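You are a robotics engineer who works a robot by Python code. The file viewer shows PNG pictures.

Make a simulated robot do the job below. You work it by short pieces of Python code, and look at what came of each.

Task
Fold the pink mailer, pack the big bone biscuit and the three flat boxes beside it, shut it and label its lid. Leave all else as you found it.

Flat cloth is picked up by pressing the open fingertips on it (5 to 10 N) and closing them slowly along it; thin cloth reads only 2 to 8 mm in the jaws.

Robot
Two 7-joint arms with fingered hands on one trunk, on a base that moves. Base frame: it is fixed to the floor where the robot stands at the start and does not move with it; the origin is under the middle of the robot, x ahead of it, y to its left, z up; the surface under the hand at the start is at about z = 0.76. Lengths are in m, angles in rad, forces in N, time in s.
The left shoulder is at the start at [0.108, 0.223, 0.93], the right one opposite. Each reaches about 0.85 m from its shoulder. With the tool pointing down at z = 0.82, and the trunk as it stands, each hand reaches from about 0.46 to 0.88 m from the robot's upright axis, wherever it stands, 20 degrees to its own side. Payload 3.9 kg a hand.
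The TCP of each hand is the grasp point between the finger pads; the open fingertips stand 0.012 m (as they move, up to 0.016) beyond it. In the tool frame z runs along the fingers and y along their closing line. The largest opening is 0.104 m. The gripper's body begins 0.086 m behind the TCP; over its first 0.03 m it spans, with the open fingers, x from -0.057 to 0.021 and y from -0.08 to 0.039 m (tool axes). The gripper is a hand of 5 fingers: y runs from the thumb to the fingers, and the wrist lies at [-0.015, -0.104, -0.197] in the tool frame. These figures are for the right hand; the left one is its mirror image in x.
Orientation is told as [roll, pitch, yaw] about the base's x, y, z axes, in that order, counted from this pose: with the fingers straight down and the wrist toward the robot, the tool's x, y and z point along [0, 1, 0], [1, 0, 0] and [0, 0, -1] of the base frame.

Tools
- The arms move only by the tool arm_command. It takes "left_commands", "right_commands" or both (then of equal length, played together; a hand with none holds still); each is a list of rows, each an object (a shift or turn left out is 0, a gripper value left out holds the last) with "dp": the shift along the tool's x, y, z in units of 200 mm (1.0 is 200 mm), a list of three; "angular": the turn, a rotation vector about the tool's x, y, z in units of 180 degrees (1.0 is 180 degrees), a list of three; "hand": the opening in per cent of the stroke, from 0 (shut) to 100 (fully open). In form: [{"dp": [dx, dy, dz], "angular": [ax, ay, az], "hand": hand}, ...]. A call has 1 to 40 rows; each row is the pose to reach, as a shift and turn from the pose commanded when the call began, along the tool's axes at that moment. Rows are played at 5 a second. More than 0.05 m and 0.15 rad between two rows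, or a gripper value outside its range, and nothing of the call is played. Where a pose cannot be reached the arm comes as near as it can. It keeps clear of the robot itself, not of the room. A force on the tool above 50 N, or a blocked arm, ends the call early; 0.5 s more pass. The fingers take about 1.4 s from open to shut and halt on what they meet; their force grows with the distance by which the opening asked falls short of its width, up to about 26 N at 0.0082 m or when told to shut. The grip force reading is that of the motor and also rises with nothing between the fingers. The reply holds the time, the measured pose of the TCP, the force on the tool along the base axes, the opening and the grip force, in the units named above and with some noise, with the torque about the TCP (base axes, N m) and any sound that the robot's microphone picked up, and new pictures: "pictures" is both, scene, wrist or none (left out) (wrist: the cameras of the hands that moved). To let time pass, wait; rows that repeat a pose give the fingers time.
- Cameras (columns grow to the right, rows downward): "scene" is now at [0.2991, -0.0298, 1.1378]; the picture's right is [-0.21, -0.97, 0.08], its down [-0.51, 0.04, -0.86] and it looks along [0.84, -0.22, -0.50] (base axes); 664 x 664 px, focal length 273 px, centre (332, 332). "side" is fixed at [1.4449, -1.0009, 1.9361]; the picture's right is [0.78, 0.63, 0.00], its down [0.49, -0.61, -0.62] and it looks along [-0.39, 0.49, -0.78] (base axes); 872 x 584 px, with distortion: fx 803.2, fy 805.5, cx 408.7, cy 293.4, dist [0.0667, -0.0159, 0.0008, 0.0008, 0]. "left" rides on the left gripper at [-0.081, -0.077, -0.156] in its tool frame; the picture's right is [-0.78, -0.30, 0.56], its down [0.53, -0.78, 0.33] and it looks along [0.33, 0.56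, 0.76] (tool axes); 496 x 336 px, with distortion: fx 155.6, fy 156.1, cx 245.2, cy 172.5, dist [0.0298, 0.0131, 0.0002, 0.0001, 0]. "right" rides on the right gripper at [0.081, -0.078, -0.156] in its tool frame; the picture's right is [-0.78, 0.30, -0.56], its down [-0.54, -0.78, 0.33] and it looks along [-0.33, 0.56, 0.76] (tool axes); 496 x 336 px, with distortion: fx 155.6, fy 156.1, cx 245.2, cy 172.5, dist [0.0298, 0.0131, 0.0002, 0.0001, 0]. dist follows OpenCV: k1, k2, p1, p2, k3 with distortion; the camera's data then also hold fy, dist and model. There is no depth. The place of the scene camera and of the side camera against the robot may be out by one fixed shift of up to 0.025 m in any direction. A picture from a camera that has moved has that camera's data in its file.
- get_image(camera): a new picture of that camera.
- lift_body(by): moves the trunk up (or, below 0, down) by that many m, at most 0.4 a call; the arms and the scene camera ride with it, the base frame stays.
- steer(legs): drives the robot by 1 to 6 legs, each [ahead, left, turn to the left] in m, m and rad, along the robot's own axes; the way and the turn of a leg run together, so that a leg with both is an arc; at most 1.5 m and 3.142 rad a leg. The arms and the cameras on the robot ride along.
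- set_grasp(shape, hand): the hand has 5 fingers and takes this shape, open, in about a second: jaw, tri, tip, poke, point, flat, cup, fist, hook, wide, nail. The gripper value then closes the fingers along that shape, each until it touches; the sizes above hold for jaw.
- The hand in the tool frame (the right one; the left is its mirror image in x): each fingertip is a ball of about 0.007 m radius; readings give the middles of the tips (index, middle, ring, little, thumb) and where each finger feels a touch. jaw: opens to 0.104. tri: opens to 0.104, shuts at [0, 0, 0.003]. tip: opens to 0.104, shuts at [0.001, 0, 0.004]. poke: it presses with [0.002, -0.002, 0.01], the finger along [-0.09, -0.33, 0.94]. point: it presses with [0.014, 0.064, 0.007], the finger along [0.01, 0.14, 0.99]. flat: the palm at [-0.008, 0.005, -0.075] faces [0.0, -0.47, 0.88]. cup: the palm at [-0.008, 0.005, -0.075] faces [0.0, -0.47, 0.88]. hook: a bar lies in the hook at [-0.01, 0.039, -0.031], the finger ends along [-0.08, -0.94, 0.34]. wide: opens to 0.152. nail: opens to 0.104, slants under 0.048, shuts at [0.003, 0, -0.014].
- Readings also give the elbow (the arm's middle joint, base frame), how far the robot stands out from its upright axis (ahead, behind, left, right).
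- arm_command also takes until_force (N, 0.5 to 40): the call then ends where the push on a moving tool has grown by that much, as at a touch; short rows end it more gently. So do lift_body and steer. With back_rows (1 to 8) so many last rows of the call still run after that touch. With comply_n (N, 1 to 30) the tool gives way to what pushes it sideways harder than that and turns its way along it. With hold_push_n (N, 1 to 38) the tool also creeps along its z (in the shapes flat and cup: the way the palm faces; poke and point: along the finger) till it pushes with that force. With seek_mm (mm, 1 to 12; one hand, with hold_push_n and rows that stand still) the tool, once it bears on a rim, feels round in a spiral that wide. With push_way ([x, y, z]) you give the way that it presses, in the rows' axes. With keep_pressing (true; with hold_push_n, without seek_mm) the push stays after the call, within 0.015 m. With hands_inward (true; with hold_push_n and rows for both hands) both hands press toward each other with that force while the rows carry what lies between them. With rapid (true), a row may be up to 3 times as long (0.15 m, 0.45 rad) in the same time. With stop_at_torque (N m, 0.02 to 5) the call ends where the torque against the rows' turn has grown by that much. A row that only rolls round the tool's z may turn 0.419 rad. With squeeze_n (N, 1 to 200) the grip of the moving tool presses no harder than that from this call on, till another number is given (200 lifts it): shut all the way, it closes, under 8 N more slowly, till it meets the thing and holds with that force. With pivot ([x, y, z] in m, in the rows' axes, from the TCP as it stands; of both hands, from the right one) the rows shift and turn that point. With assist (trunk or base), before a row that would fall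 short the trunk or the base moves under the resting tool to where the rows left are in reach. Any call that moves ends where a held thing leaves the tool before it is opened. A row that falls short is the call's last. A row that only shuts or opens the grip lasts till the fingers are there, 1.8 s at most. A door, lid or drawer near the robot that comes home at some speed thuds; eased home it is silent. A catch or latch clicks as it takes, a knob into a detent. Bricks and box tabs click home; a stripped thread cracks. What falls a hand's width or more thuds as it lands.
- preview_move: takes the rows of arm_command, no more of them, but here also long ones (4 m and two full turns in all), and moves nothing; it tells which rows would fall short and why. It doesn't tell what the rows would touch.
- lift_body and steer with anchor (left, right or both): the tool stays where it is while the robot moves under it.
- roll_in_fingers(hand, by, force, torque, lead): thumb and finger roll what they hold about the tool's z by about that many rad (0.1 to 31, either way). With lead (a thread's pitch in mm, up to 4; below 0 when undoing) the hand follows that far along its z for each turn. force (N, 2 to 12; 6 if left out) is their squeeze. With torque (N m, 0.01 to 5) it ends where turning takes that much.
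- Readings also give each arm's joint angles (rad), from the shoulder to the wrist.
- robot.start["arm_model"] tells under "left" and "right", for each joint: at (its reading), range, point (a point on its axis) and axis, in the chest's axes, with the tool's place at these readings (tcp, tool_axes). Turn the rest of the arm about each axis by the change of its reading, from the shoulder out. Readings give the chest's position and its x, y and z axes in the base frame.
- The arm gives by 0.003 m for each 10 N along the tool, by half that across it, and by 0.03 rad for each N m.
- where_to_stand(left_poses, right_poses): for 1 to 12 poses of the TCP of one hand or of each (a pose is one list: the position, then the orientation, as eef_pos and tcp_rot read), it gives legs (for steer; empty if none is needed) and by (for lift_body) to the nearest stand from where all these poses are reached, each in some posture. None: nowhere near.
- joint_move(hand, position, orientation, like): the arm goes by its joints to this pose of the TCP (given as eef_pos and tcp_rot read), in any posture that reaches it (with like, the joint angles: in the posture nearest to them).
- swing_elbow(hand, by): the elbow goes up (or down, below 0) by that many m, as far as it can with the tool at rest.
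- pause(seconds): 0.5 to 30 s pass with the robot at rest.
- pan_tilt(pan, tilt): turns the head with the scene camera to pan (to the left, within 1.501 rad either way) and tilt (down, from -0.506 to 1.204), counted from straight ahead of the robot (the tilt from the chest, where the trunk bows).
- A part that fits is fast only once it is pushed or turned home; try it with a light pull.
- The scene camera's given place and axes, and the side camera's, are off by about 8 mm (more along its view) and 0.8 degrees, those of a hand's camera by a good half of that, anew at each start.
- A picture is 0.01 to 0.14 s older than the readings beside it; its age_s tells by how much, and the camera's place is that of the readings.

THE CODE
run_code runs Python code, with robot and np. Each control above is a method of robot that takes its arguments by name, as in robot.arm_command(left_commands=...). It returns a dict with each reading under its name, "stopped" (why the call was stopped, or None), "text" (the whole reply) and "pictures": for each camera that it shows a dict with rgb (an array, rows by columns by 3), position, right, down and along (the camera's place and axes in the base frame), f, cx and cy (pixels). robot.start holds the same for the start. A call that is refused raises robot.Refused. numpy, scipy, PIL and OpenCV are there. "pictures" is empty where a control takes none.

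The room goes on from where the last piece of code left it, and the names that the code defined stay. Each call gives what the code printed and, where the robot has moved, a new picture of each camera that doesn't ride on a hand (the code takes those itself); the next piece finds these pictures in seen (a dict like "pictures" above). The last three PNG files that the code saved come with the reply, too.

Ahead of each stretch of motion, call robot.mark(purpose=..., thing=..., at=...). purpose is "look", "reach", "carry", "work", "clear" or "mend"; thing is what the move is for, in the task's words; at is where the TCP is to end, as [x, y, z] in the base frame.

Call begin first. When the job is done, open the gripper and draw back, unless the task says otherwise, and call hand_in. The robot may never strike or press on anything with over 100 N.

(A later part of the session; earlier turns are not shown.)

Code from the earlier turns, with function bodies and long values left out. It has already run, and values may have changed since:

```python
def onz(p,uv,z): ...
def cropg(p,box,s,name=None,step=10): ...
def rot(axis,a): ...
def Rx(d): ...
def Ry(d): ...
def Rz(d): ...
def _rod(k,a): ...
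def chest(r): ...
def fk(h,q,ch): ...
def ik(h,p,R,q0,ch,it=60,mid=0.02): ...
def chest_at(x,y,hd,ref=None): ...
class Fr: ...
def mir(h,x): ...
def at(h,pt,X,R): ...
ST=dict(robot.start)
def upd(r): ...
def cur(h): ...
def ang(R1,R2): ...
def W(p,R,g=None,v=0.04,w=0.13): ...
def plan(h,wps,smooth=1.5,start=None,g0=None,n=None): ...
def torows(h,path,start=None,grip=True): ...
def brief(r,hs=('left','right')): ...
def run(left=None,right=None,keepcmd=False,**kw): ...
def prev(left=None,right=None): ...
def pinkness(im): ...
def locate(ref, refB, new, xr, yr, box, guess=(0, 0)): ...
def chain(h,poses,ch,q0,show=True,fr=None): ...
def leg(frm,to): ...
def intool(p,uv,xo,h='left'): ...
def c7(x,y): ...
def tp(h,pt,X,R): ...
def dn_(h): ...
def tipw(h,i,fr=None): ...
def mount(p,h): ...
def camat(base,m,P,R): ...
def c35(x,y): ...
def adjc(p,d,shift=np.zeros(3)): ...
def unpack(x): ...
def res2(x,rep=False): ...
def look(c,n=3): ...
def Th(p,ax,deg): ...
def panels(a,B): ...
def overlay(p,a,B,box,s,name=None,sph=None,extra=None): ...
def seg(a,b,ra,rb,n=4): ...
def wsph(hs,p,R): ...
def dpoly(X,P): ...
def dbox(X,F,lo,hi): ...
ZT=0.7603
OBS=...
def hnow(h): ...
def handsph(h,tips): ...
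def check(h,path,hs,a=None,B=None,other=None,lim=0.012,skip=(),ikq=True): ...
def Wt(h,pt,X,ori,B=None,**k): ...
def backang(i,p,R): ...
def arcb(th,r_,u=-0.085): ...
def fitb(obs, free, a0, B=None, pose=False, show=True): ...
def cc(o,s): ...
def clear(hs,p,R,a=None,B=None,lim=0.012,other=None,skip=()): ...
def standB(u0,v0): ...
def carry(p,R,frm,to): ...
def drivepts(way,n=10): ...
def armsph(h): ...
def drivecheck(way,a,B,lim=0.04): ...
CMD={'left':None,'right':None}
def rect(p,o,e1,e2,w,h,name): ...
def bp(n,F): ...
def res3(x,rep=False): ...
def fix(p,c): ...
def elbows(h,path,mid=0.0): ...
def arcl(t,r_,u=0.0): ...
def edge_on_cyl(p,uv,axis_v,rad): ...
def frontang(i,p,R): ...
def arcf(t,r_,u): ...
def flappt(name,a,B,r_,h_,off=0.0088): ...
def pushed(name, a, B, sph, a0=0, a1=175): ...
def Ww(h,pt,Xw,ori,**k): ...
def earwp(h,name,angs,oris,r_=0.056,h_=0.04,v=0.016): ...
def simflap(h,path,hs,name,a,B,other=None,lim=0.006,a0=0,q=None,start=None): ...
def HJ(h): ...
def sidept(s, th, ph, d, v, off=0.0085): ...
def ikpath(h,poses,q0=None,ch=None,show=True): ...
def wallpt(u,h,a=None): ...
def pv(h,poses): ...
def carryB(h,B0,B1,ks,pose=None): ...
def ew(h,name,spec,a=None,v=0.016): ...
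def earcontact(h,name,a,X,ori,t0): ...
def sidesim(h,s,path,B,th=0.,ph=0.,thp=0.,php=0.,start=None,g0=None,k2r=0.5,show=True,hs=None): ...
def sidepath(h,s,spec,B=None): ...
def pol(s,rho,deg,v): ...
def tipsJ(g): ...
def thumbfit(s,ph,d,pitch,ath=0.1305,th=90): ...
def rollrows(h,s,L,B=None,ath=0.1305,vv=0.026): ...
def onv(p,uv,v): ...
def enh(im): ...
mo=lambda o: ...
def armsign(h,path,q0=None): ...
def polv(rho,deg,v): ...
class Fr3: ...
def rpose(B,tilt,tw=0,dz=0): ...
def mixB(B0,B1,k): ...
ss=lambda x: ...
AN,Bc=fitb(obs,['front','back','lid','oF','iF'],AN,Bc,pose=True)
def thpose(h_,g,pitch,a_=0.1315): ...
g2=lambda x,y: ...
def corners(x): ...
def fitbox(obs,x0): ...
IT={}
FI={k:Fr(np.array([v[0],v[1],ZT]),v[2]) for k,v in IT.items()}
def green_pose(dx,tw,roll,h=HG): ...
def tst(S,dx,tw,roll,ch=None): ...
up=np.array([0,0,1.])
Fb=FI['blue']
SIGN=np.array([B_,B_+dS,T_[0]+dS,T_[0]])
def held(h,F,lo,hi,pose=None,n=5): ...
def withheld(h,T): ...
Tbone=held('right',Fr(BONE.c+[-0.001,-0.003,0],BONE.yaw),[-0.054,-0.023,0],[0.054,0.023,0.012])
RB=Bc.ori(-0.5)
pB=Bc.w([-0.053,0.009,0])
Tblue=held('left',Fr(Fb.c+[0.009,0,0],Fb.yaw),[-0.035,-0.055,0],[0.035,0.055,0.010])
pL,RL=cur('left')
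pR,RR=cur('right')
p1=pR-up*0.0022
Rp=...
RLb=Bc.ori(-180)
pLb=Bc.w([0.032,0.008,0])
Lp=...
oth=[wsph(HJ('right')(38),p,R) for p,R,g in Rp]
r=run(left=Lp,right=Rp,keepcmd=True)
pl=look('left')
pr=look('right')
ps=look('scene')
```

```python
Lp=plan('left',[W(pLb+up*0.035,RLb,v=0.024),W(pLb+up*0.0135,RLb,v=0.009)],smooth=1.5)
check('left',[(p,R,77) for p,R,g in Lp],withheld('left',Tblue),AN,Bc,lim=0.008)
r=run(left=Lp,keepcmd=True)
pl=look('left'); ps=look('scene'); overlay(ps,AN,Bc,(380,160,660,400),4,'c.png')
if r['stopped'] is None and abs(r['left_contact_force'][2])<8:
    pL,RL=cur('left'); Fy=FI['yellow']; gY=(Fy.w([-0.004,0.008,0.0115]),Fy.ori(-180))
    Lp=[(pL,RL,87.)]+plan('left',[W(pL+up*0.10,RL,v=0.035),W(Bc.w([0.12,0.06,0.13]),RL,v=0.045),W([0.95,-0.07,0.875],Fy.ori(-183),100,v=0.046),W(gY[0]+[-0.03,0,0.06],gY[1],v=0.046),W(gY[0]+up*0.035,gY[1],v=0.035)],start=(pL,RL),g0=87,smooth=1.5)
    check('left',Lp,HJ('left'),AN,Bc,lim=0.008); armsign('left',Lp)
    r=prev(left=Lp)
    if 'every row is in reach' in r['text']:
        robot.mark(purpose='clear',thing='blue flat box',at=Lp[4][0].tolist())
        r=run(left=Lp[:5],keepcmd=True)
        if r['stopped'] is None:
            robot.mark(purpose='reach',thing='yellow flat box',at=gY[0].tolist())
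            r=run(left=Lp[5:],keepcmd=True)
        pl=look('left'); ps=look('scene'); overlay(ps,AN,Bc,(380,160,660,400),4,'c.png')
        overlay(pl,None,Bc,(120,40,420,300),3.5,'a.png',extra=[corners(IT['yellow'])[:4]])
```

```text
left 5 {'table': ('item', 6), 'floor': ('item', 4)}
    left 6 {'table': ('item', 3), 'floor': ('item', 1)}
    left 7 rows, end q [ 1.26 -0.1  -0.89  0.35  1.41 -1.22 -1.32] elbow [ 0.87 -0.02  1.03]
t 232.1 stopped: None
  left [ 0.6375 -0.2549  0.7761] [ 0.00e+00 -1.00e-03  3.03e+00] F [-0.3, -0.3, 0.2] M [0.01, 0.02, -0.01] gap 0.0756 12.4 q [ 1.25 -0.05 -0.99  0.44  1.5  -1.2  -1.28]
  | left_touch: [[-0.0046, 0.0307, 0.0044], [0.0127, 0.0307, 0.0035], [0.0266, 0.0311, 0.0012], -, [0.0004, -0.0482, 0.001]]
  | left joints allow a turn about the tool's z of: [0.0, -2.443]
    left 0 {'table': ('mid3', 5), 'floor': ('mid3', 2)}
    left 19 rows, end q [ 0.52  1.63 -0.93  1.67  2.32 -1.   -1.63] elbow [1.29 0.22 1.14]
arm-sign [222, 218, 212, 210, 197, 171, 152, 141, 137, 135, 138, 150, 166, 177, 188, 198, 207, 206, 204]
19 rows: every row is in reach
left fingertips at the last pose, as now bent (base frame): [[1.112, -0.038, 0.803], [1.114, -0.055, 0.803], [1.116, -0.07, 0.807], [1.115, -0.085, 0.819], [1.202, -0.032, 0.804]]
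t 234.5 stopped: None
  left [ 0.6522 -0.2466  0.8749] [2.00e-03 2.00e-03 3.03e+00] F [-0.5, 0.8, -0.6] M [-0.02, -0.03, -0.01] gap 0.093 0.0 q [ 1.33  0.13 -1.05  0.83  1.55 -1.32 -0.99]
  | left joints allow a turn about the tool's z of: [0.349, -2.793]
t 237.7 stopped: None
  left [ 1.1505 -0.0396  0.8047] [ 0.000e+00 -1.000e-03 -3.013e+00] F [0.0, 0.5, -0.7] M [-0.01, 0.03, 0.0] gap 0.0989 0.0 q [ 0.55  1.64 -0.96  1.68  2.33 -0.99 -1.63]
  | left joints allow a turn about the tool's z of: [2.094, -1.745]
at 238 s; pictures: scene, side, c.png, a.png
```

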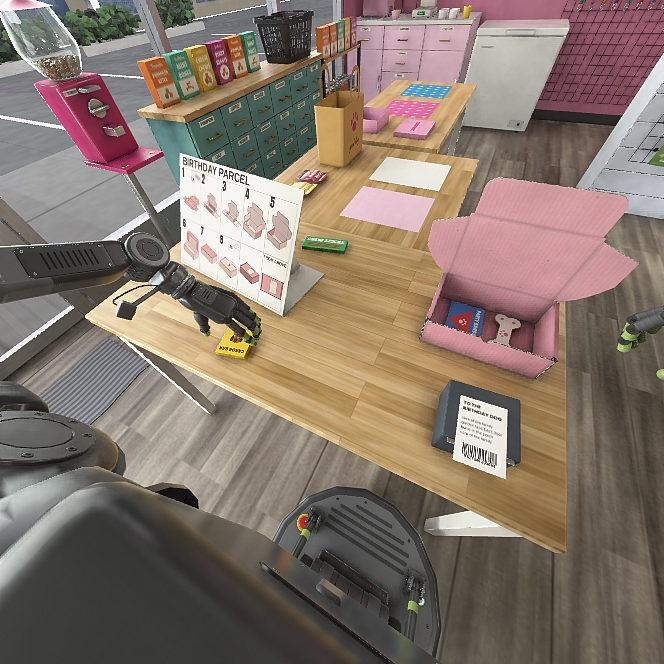

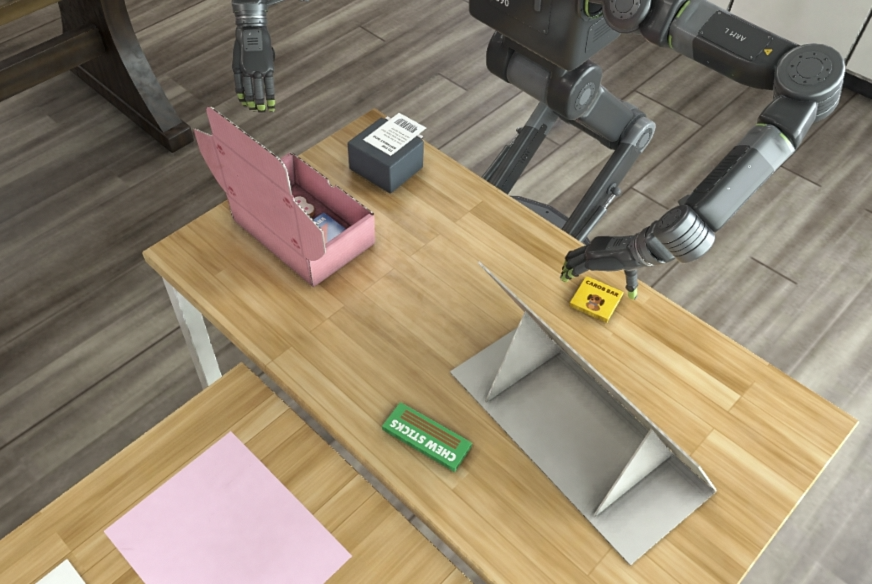

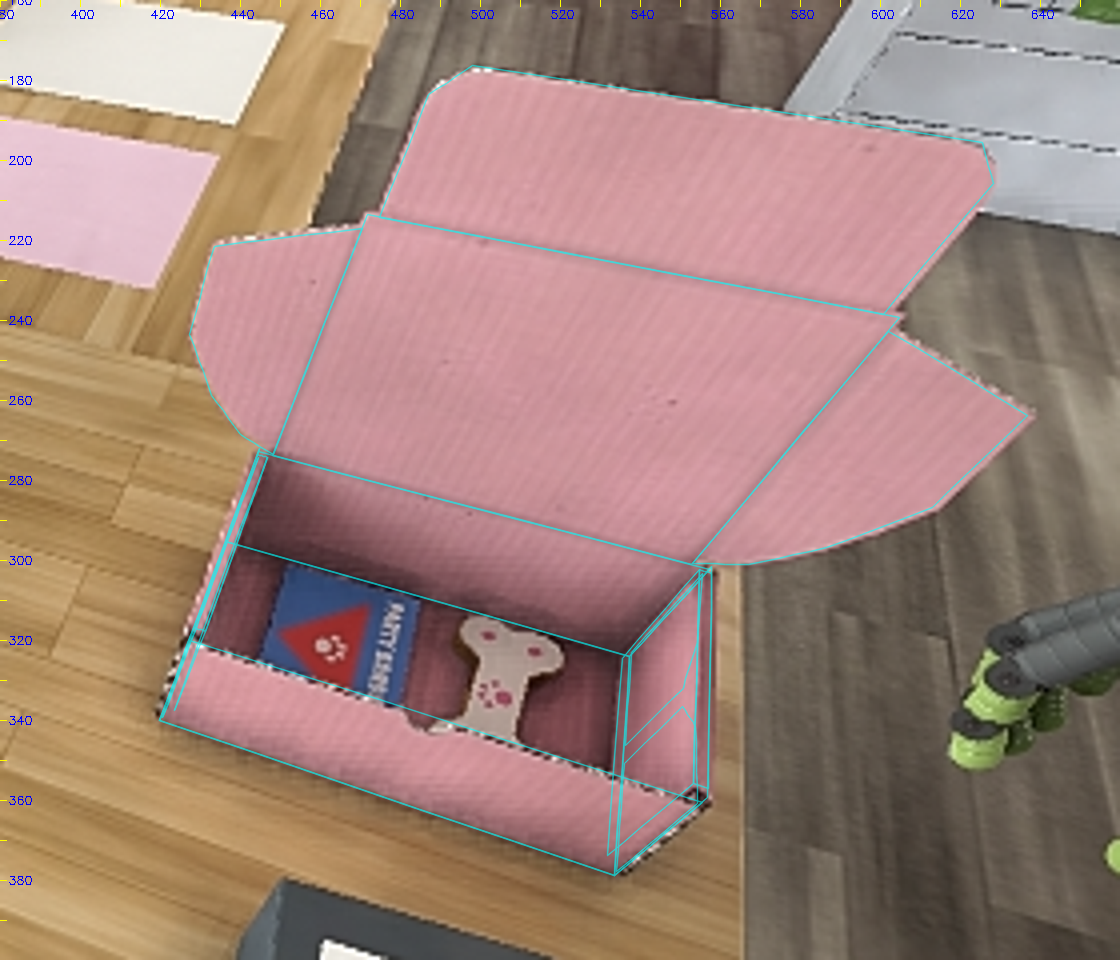

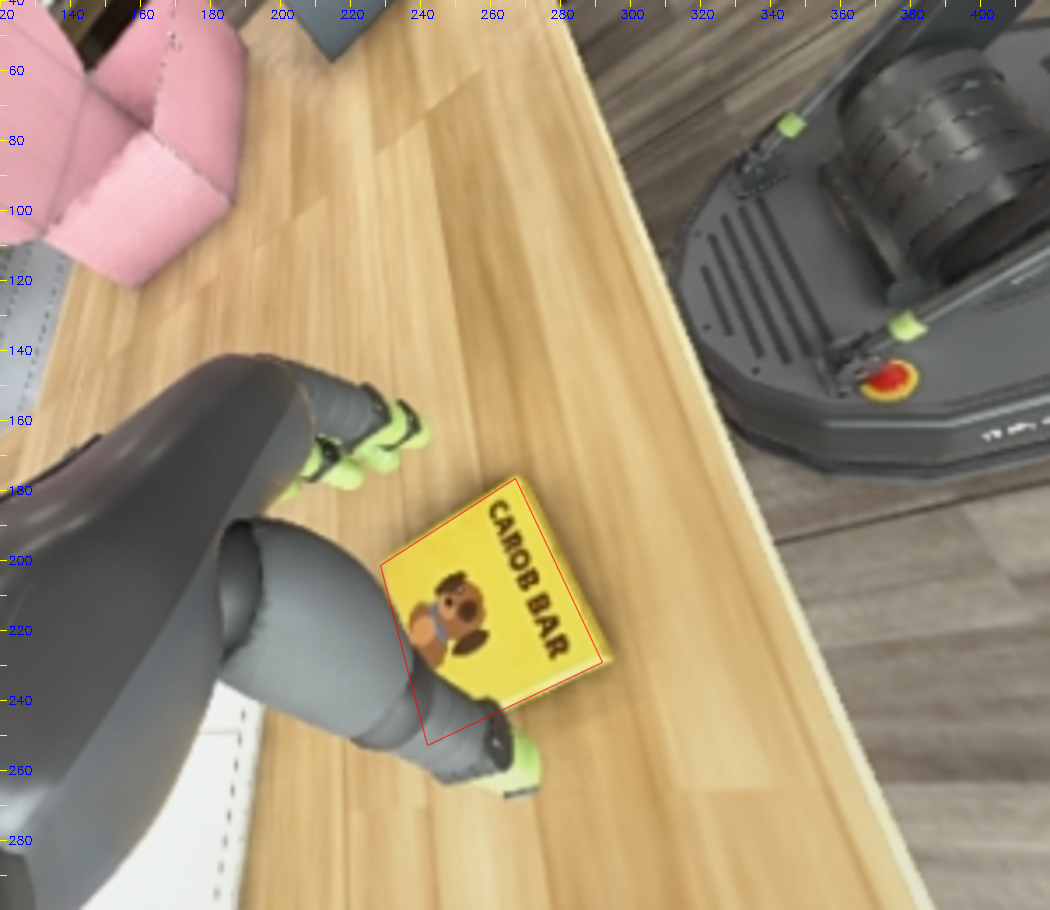

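```python
pL,RL=cur('left')
Lp=plan('left',[W(pL-up*0.0322,RL,92,v=0.014)],smooth=1.0); Lp+=[(Lp[-1][0],RL,0.)]
r=run(left=Lp,keepcmd=True,squeeze_n=12)
print(r['left_fingertips'])
pl=look('left'); overlay(pl,None,Bc,(160,100,380,300),4.5,'a.png',extra=[corners(IT['yellow'])[:4]])
```

```text
t 241.4 stopped: None
  left [ 1.149  -0.0373  0.7733] [ 0.     0.    -3.013] F [-0.1, -0.4, 0.2] M [0.01, 0.01, 0.02] gap 0.0691 12.5 q [ 0.52  1.58 -0.99  1.64  2.31 -0.95 -1.67]
  | left_touch: [[-0.0057, 0.0368, 0.0044], [0.0113, 0.0376, 0.004], [0.0276, 0.0369, 0.0005], -, [-0.001, -0.0388, 0.0032]]
  | left joints allow a turn about the tool's z of: [2.094, -0.873]
[[-0.0061, 0.0413, 0.0041], [0.0105, 0.0416, 0.0039], [0.0279, 0.0422, 0.0008], [0.0414, 0.035, -0.0109], [0.0, -0.0439, 0.0026]]
at 241 s; pictures: scene, side, a.png
```

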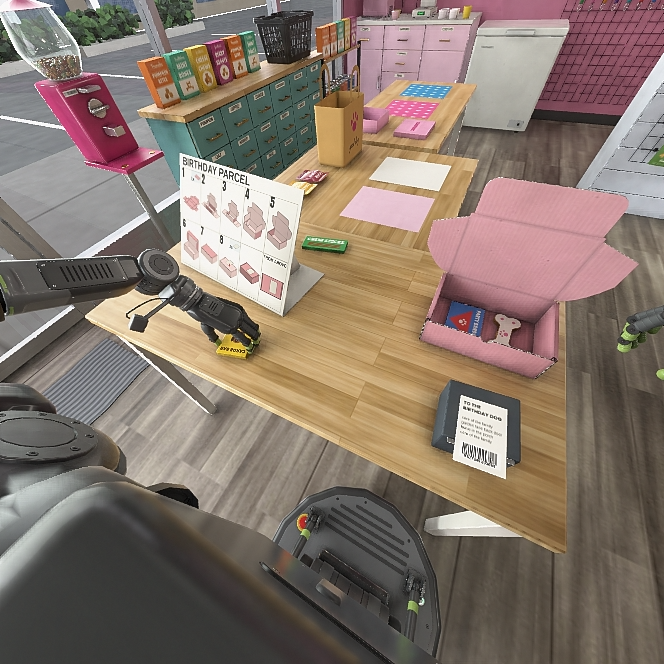

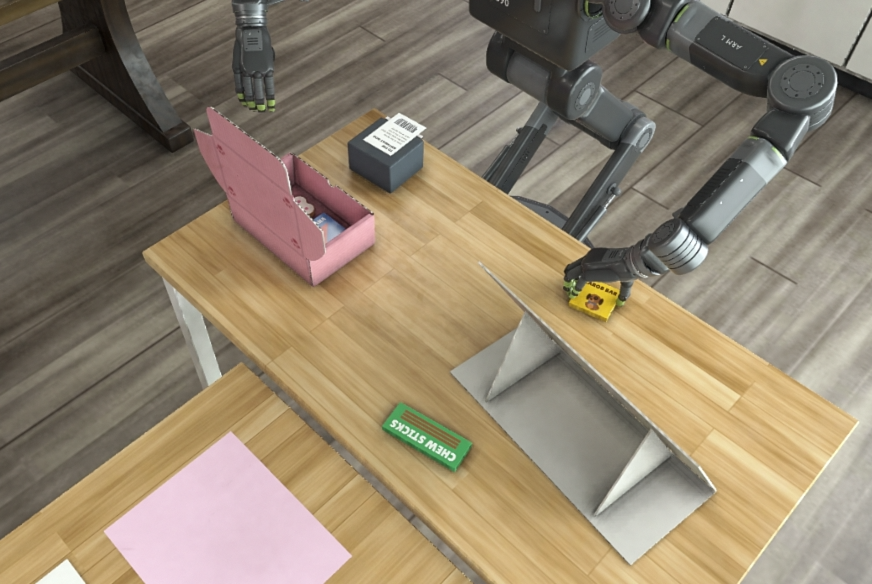

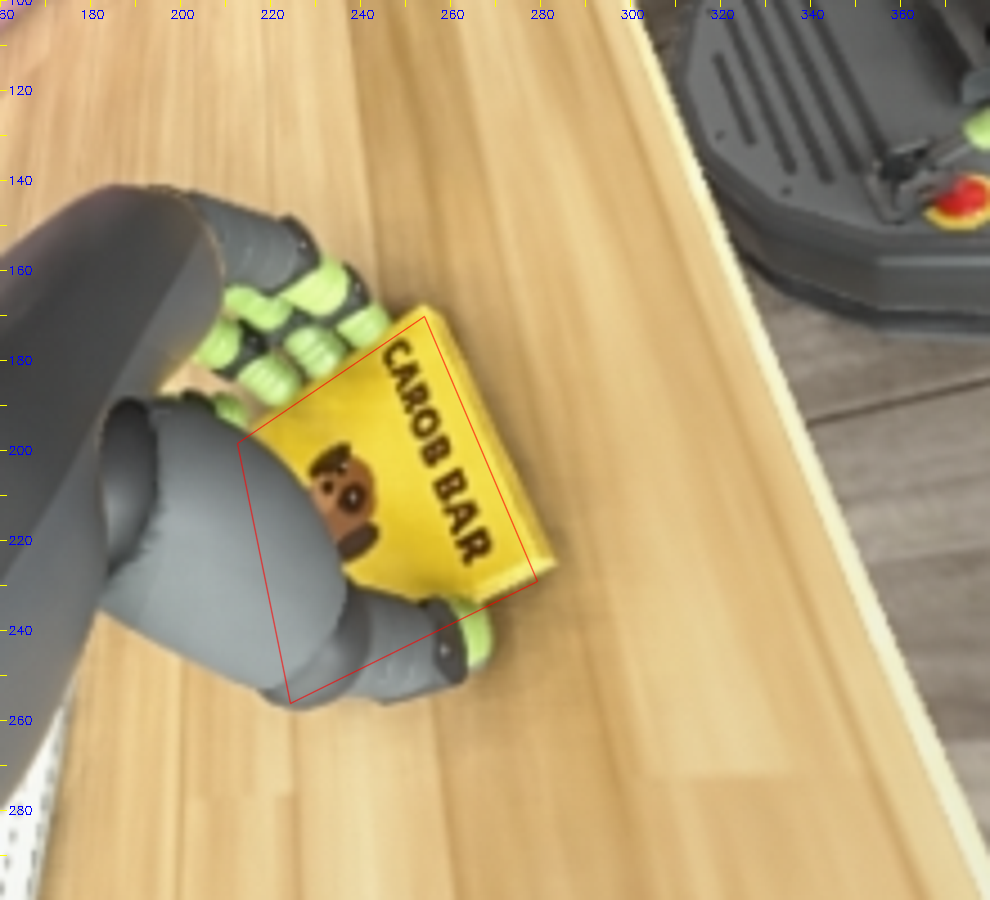

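```python
c=cc((380,160),4)
print([np.round(Bc.l(onz(ps,c(*x),0.7629+0.012)),4) for x in ((285,567),(420,599),(488,636),(535,652))])
pL,RL=cur('left')
Tyel=held('left',Fr(Fy.c+[-0.003,0.002,0],Fy.yaw),[-0.032,-0.032,0],[0.032,0.032,0.010])
pLy=Bc.w([0.038,0.009,0])
Lp=plan('left',[W(pL+up*0.025,RL,v=0.018),W(pL+[-0.04,0.005,0.07],RL,v=0.04),W([0.95,-0.07,0.88],Bc.ori(-178),v=0.046),W(Bc.w([0.12,0.05,0.125]),RLb,v=0.046),W(pLy+up*0.105,RLb,v=0.035),W(pLy+up*0.033,RLb,v=0.024)],smooth=1.5)
check('left',[(p,R,70) for p,R,g in Lp],withheld('left',Tyel),AN,Bc,lim=0.012); armsign('left',Lp)
r=prev(left=Lp)
if 'every row is in reach' in r['text']:
    robot.mark(purpose='carry',thing='yellow flat box',at=(pLy+up*0.025).tolist())
    r=run(left=Lp,keepcmd=True)
    if r['stopped'] is None:
        r=run(left=[(pLy+up*h,RLb,0.) for h in (0.029,0.026,0.023)],keepcmd=True,until_force=3)
    pl=look('left'); ps=look('scene'); overlay(ps,AN,Bc,(380,160,660,400),4,'c.png'); cropg(pl,(120,60,400,320),3.5,'a.png')
```

```text
[array([[ 0.0814, -0.0589,  0.0119]]), array([[ 0.0007, -0.0648,  0.0119]]), array([[-0.04  , -0.0504,  0.0119]]), array([[-0.0662, -0.0485,  0.0119]])]
    left 0 {'table': ('item', 6)}
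    left 20 rows, end q [ 1.29 -0.03 -1.06  0.46  1.56 -1.22 -1.25] elbow [ 0.9  -0.02  1.03]
arm-sign [191, 199, 210, 212, 197, 180, 164, 148, 133, 127, 128, 133, 142, 156, 175, 197, 206, 207, 210, 211]
20 rows: every row is in reach
left fingertips at the last pose, as now bent (base frame): [[0.603, -0.242, 0.792], [0.6, -0.259, 0.792], [0.598, -0.276, 0.795], [0.604, -0.289, 0.806], [0.687, -0.257, 0.793]]
t 246.5 stopped: None
  left [ 0.6414 -0.2531  0.796 ] [0.    0.    3.025] F [-0.6, 0.3, -0.7] M [0.03, -0.02, 0.01] gap 0.0696 12.5 q [ 1.26 -0.01 -1.01  0.54  1.51 -1.23 -1.21]
  | left_touch: [[-0.0064, 0.0377, 0.0039], [0.0097, 0.0372, 0.0032], [0.0279, 0.0371, 0.003], -, [0.0007, -0.0383, 0.003]]
  | left joints allow a turn about the tool's z of: [0.0, -2.618]
t 247.9 stopped: stopped in row 3 (left hand): the force on the tool changed by as much as was asked; the commanded pose now lies on the row's line, as far along as the tool got
  left [ 0.6413 -0.2518  0.7875] [0.    0.    3.025] F [0.2, -0.5, 0.2] M [-0.02, 0.03, 0.03] gap 0.0689 12.2 q [ 1.25 -0.01 -1.01  0.53  1.5  -1.22 -1.22]
  | left_touch: [[-0.0058, 0.0364, 0.004], [0.01, 0.0376, 0.0043], [0.0265, 0.0377, 0.0013], -, [0.0003, -0.0374, 0.0026]]
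  | left joints allow a turn about the tool's z of: [0.0, -2.618]
  | stopped in row 3 (left hand): the force on the tool changed by as much as was asked; the commanded pose now lies on the row's line, as far along as the tool got
at 248 s; pictures: scene, side, c.png, a.png
```

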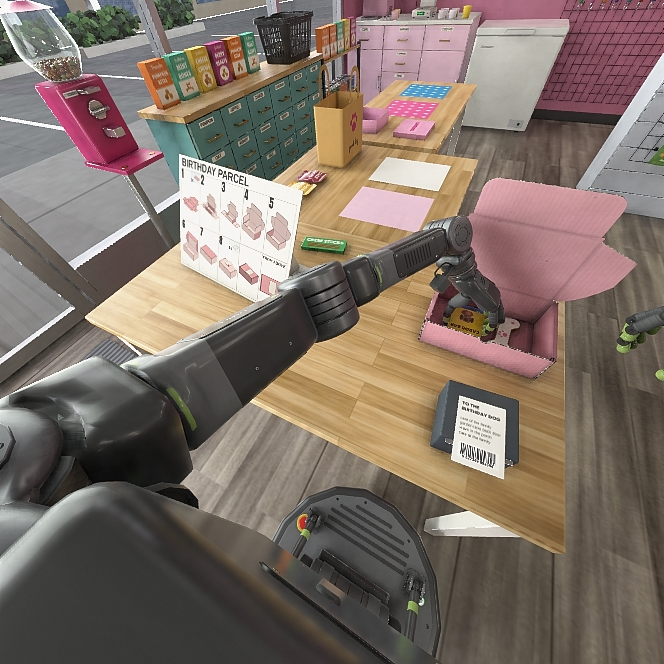

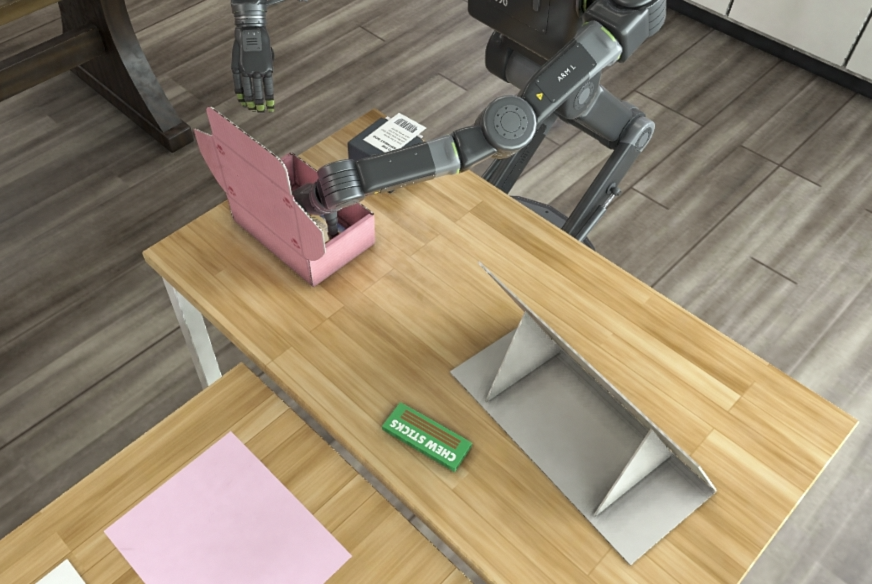

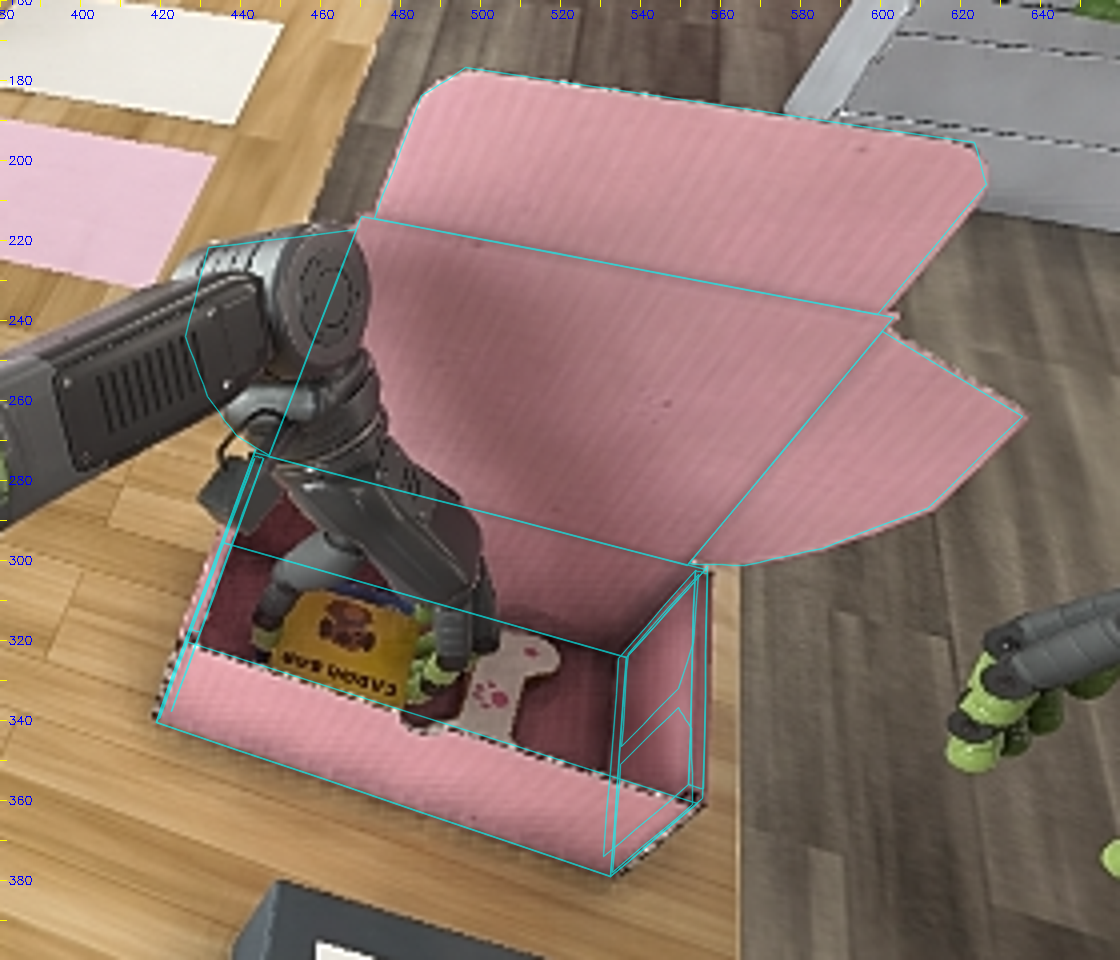

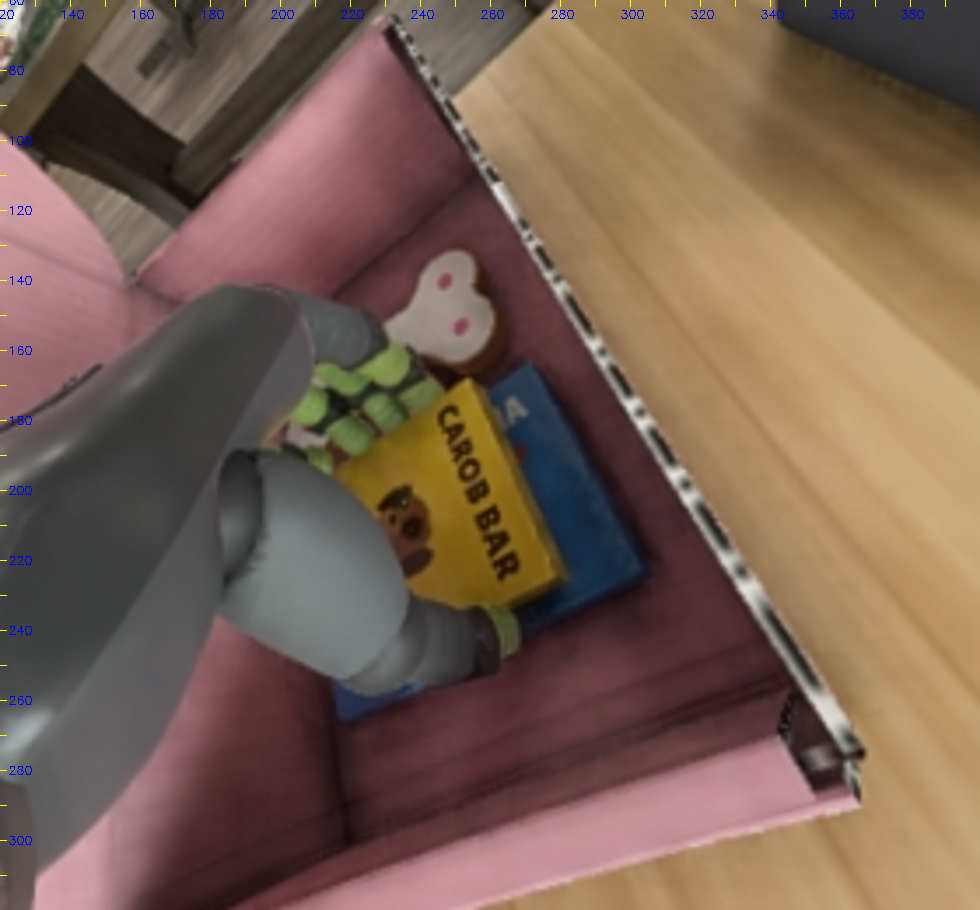

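```python
def tst(S,dx,tw,roll,pitch=0):
    ch=chest_at(*S,ref=ST); F=FI['green']; R=F.ori(-90+tw,pitch,roll); p=F.w([dx,0,0.0125])
    q=np.array(ST['left_joint angles'])
    for pp,RR_ in [(np.array([0.75,-0.24,0.89]),Bc.ori(-150)),(np.array([0.86,-0.30,0.87]),Bc.ori(-110)),(p+[-0.1,0.06,0.06],R),(p+[-0.03,0.0,0.04],R),(p,R)]:
        q,e,an,P=ik('left',pp,RR_,q,ch,40)
    arm=np.array(seg(P[3],P[5],0.05,0.045,12)); d=(dpoly(arm[:,:3],SIGN)-arm[:,3]).min()
    Sx=wsph(HJ('left')(70),p,R); dh=(dpoly(Sx[:,:3],SIGN)-Sx[:,3]).min()
    tp=(p+mir('left',tipsJ(52))@R.T)
    print(np.round(S,3),dx,tw,roll,'e %.3f'%e,np.round(q,2),'elb',np.round(P[3],2),'wr',np.round(P[5],3),'arm %d hand %d'%(d*1000,dh*1000),'leg %.3f tab %.3f'%(np.hypot(S[0]-0.48,S[1]-0.097),dbox(np.array([[S[0],S[1],0.75]]),*OBS['table'])[0]),'tipz',np.round((tp[:,2]-ZT)*1000,1))
for S in ([0.752,0.342,-2.02],[0.752,0.322,-1.92],[0.752,0.322,-1.98],[0.752,0.322,-2.05],[0.74,0.33,-2.02]):
    for dx,tw,roll in ((-0.045,0,12),(-0.048,8,12),(-0.05,12,12),(-0.05,8,16)):
        tst(S,dx,tw,roll)
```

```text
[ 0.752  0.342 -2.02 ] -0.045 0 12 e 0.000 [ 1.15  0.72 -0.89  0.49  0.7  -0.83  0.34] elb [ 1.02 -0.08  1.03] wr [ 1.001 -0.375  0.969] arm -2 hand 43 leg 0.366 tab 0.245 tipz [ 7.8 10.9 18.2 36.6 10.1]
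[ 0.752  0.342 -2.02 ] -0.048 8 12 e 0.000 [ 1.19  0.66 -0.9   0.4   0.6  -0.88  0.49] elb [ 1.   -0.09  1.03] wr [ 0.984 -0.382  0.969] arm 14 hand 57 leg 0.366 tab 0.245 tipz [ 7.8 10.9 18.2 36.6 10.1]
[ 0.752  0.342 -2.02 ] -0.05 12 12 e 0.000 [ 1.22  0.62 -0.91  0.32  0.56 -0.88  0.55] elb [ 0.98 -0.09  1.04] wr [ 0.976 -0.385  0.969] arm 24 hand 64 leg 0.366 tab 0.245 tipz [ 7.8 10.9 18.2 36.6 10.1]
[ 0.752  0.342 -2.02 ] -0.05 8 16 e 0.000 [ 1.22  0.61 -0.93  0.33  0.54 -0.88  0.5 ] elb [ 0.98 -0.09  1.04] wr [ 0.969 -0.385  0.967] arm 29 hand 69 leg 0.366 tab 0.245 tipz [ 7.5 11.7 20.1 39.3 10.1]
[ 0.752  0.322 -1.92 ] -0.045 0 12 e 0.000 [ 1.17  0.63 -0.94  0.53  0.66 -0.86  0.37] elb [ 1.03 -0.08  1.02] wr [ 1.001 -0.375  0.969] arm -4 hand 43 leg 0.353 tab 0.225 tipz [ 7.8 10.9 18.2 36.6 10.1]
[ 0.752  0.322 -1.92 ] -0.048 8 12 e 0.000 [ 1.21  0.57 -0.95  0.44  0.58 -0.9   0.53] elb [ 1.01 -0.09  1.03] wr [ 0.984 -0.382  0.969] arm 10 hand 57 leg 0.353 tab 0.225 tipz [ 7.8 10.9 18.2 36.6 10.1]
[ 0.752  0.322 -1.92 ] -0.05 12 12 e 0.000 [ 1.24  0.53 -0.95  0.37  0.54 -0.91  0.59] elb [ 1.   -0.09  1.03] wr [ 0.976 -0.385  0.969] arm 20 hand 64 leg 0.353 tab 0.225 tipz [ 7.8 10.9 18.2 36.6 10.1]
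[ 0.752  0.322 -1.92 ] -0.05 8 16 e 0.000 [ 1.24  0.52 -0.98  0.37  0.52 -0.91  0.53] elb [ 0.99 -0.09  1.03] wr [ 0.969 -0.385  0.967] arm 25 hand 69 leg 0.353 tab 0.225 tipz [ 7.5 11.7 20.1 39.3 10.1]
[ 0.752  0.322 -1.98 ] -0.045 0 12 e 0.000 [ 1.1   0.75 -0.91  0.67  0.67 -0.9   0.44] elb [ 1.05 -0.08  1.02] wr [ 1.001 -0.375  0.969] arm -11 hand 43 leg 0.353 tab 0.225 tipz [ 7.8 10.9 18.2 36.6 10.1]
[ 0.752  0.322 -1.98 ] -0.048 8 12 e 0.000 [ 1.13  0.7  -0.92  0.61  0.58 -0.96  0.59] elb [ 1.03 -0.09  1.02] wr [ 0.984 -0.382  0.969] arm 2 hand 57 leg 0.353 tab 0.225 tipz [ 7.8 10.9 18.2 36.6 10.1]
[ 0.752  0.322 -1.98 ] -0.05 12 12 e 0.000 [ 1.15  0.67 -0.92  0.57  0.54 -0.98  0.66] elb [ 1.02 -0.09  1.02] wr [ 0.976 -0.386  0.969] arm 11 hand 64 leg 0.353 tab 0.225 tipz [ 7.8 10.9 18.2 36.6 10.1]
[ 0.752  0.322 -1.98 ] -0.05 8 16 e 0.000 [ 1.15  0.67 -0.95  0.57  0.52 -0.98  0.6 ] elb [ 1.02 -0.09  1.02] wr [ 0.969 -0.385  0.967] arm 16 hand 69 leg 0.353 tab 0.225 tipz [ 7.5 11.7 20.1 39.3 10.1]
[ 0.752  0.322 -2.05 ] -0.045 0 12 e 0.000 [ 1.01  0.88 -0.87  0.79  0.68 -0.92  0.49] elb [ 1.06 -0.08  1.02] wr [ 1.001 -0.375  0.969] arm -16 hand 43 leg 0.353 tab 0.225 tipz [ 7.8 10.9 18.2 36.6 10.1]
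[ 0.752  0.322 -2.05 ] -0.048 8 12 e 0.000 [ 1.04  0.84 -0.88  0.75  0.6  -0.99  0.64] elb [ 1.05 -0.09  1.02] wr [ 0.984 -0.382  0.969] arm -3 hand 57 leg 0.353 tab 0.225 tipz [ 7.8 10.9 18.2 36.6 10.1]
[ 0.752  0.322 -2.05 ] -0.05 12 12 e 0.000 [ 1.06  0.81 -0.88  0.71  0.56 -1.03  0.71] elb [ 1.04 -0.09  1.02] wr [ 0.976 -0.386  0.969] arm 4 hand 64 leg 0.353 tab 0.225 tipz [ 7.8 10.9 18.2 36.6 10.1]
[ 0.752  0.322 -2.05 ] -0.05 8 16 e 0.000 [ 1.07  0.8  -0.91  0.72  0.54 -1.03  0.65] elb [ 1.04 -0.09  1.02] wr [ 0.969 -0.385  0.967] arm 9 hand 69 leg 0.353 tab 0.225 tipz [ 7.5 11.7 20.1 39.3 10.1]
[ 0.74  0.33 -2.02] -0.045 0 12 e 0.000 [ 1.08  0.8  -0.87  0.64  0.7  -0.87  0.39] elb [ 1.04 -0.08  1.02] wr [ 1.001 -0.375  0.969] arm -6 hand 43 leg 0.349 tab 0.232 tipz [ 7.8 10.9 18.2 36.6 10.1]
[ 0.74  0.33 -2.02] -0.048 8 12 e 0.000 [ 1.11  0.75 -0.89  0.58  0.6  -0.93  0.55] elb [ 1.02 -0.09  1.02] wr [ 0.984 -0.382  0.969] arm 7 hand 57 leg 0.349 tab 0.232 tipz [ 7.8 10.9 18.2 36.6 10.1]
[ 0.74  0.33 -2.02] -0.05 12 12 e 0.000 [ 1.13  0.72 -0.89  0.54  0.56 -0.96  0.62] elb [ 1.01 -0.09  1.02] wr [ 0.976 -0.386  0.969] arm 15 hand 64 leg 0.349 tab 0.232 tipz [ 7.8 10.9 18.2 36.6 10.1]
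[ 0.74  0.33 -2.02] -0.05 8 16 e 0.000 [ 1.14  0.72 -0.92  0.55  0.54 -0.96  0.56] elb [ 1.01 -0.09  1.02] wr [ 0.969 -0.385  0.967] arm 20 hand 69 leg 0.349 tab 0.232 tipz [ 7.5 11.7 20.1 39.3 10.1]
at 248 s; pictures: none, as the robot has not moved
```

```python
pL,RL=cur('left'); Fg=FI['green']
pA=np.array([0.875,-0.315,0.865]); RA=Fg.ori(-90+2,0,4)
Lp=[(pL,RL,80.)]+plan('left',[W(pL+up*0.09,RL,v=0.035),W(Bc.w([0.10,0.045,0.135]),Bc.ori(-160),v=0.04,w=0.14),W(Bc.w([0.215,0.03,0.125]),Bc.ori(-115),v=0.045,w=0.14),W(pA,RA,v=0.04,w=0.14)],start=(pL,RL),g0=80,smooth=1.5)
check('left',Lp,HJ('left'),AN,Bc,lim=0.012); armsign('left',Lp)
r=prev(left=Lp)
if 'every row is in reach' in r['text']:
    robot.mark(purpose='clear',thing='yellow flat box',at=pA.tolist())
    r=run(left=Lp,keepcmd=True)
    ps=look('scene'); overlay(ps,AN,Bc,(380,160,660,400),4,'c.png'); print(r['left_elbow'])
```

```text
left 19 rows, end q [ 1.23  0.56 -1.14  1.41  0.62 -1.41  1.  ] elbow [ 1.08 -0.01  1.03]
arm-sign [210, 208, 205, 204, 190, 173, 165, 161, 158, 156, 155, 154, 153, 152, 150, 147, 144, 140, 139]
19 rows: every row is in reach
left fingertips at the last pose, as now bent (base frame): [[0.877, -0.356, 0.862], [0.893, -0.355, 0.863], [0.91, -0.353, 0.868], [0.921, -0.344, 0.879], [0.871, -0.272, 0.863]]
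t 253.7 stopped: None
  left [ 0.8766 -0.3137  0.8668] [ 0.07  -0.004 -1.439] F [-0.2, -0.6, 0.0] M [-0.03, 0.0, -0.04] gap 0.0819 0.0 q [ 1.16  0.53 -1.01  1.42  0.53 -1.46  0.94]
  | left joints allow a turn about the tool's z of: [1.745, -1.396]
[1.0779, -0.0004, 1.0084]
at 254 s; pictures: scene, side, c.png
```

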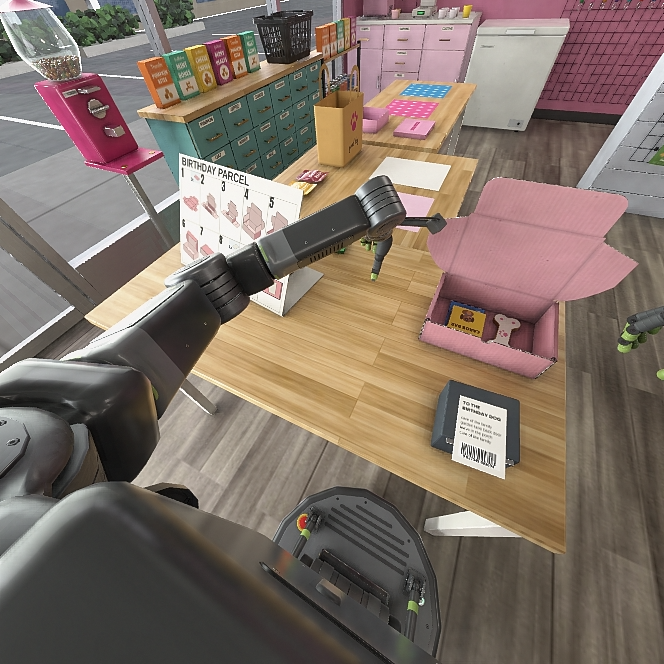

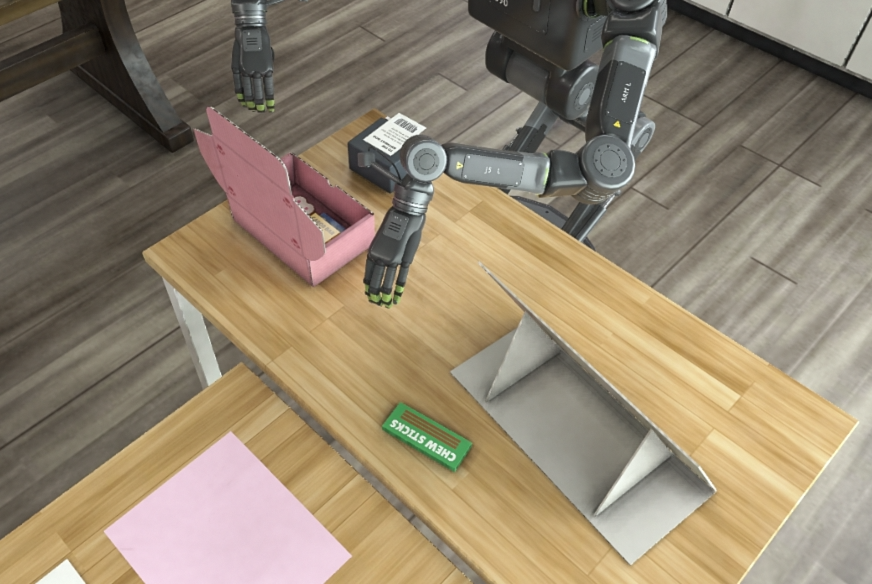

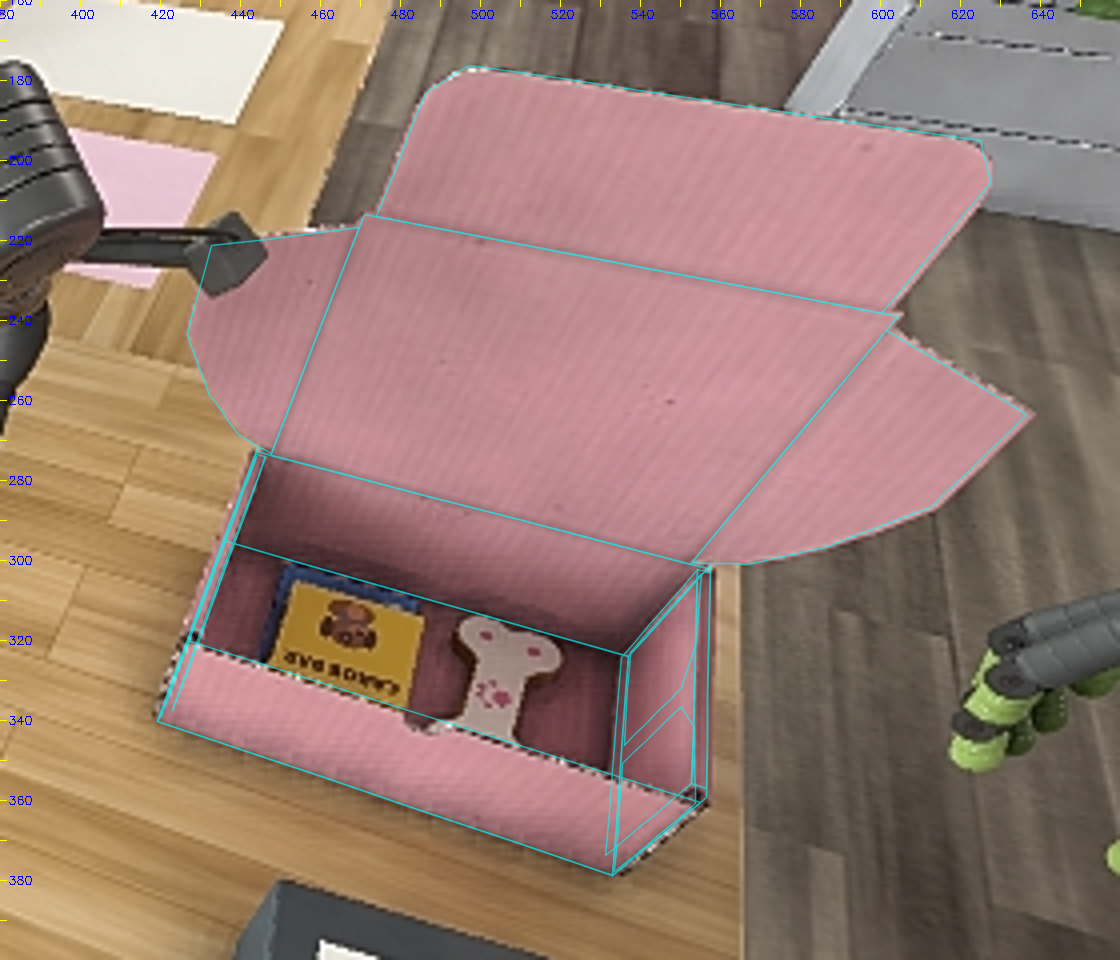

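```python
S0=np.array(ST['robot x, y, heading']); SB=S0.copy(); dth=-2.05-S0[2]
robot.mark(purpose='reach',thing='green flat box',at=[1.03,-0.478,0.773])
r=robot.steer(legs=[[0,0,float(dth)]],anchor='left'); brief(r); CMD['left']=None; CMD['right']=None
print(r['robot x, y, heading'],r['left_elbow'])
pl=look('left'); overlay(pl,None,Bc,(60,40,420,300),3,'a.png',extra=[corners(IT['green'])[:4],SIGN])
```

```text
t 256.8 stopped: None
  left [ 0.8809 -0.3129  0.8655] [ 6.800e-02 -1.000e-03 -1.436e+00] F [-0.1, 0.6, 0.3] M [0.01, -0.04, -0.01] gap 0.0819 0.0 q [ 0.94  1.06 -0.87  1.76  0.65 -1.48  1.14]
  right [ 0.2827 -0.0075  0.9231] [ 0.    -0.005 -1.138] F [0.5, -0.4, -0.6] M [0.02, 0.01, -0.02] gap 0.0392 0.1 q [ 1.09  0.96 -0.83  1.66  1.5  -1.25 -0.37]
[0.7456, 0.3413, -2.045] [1.1153, -0.0387, 1.0339]
at 257 s; pictures: scene, side, a.png
```

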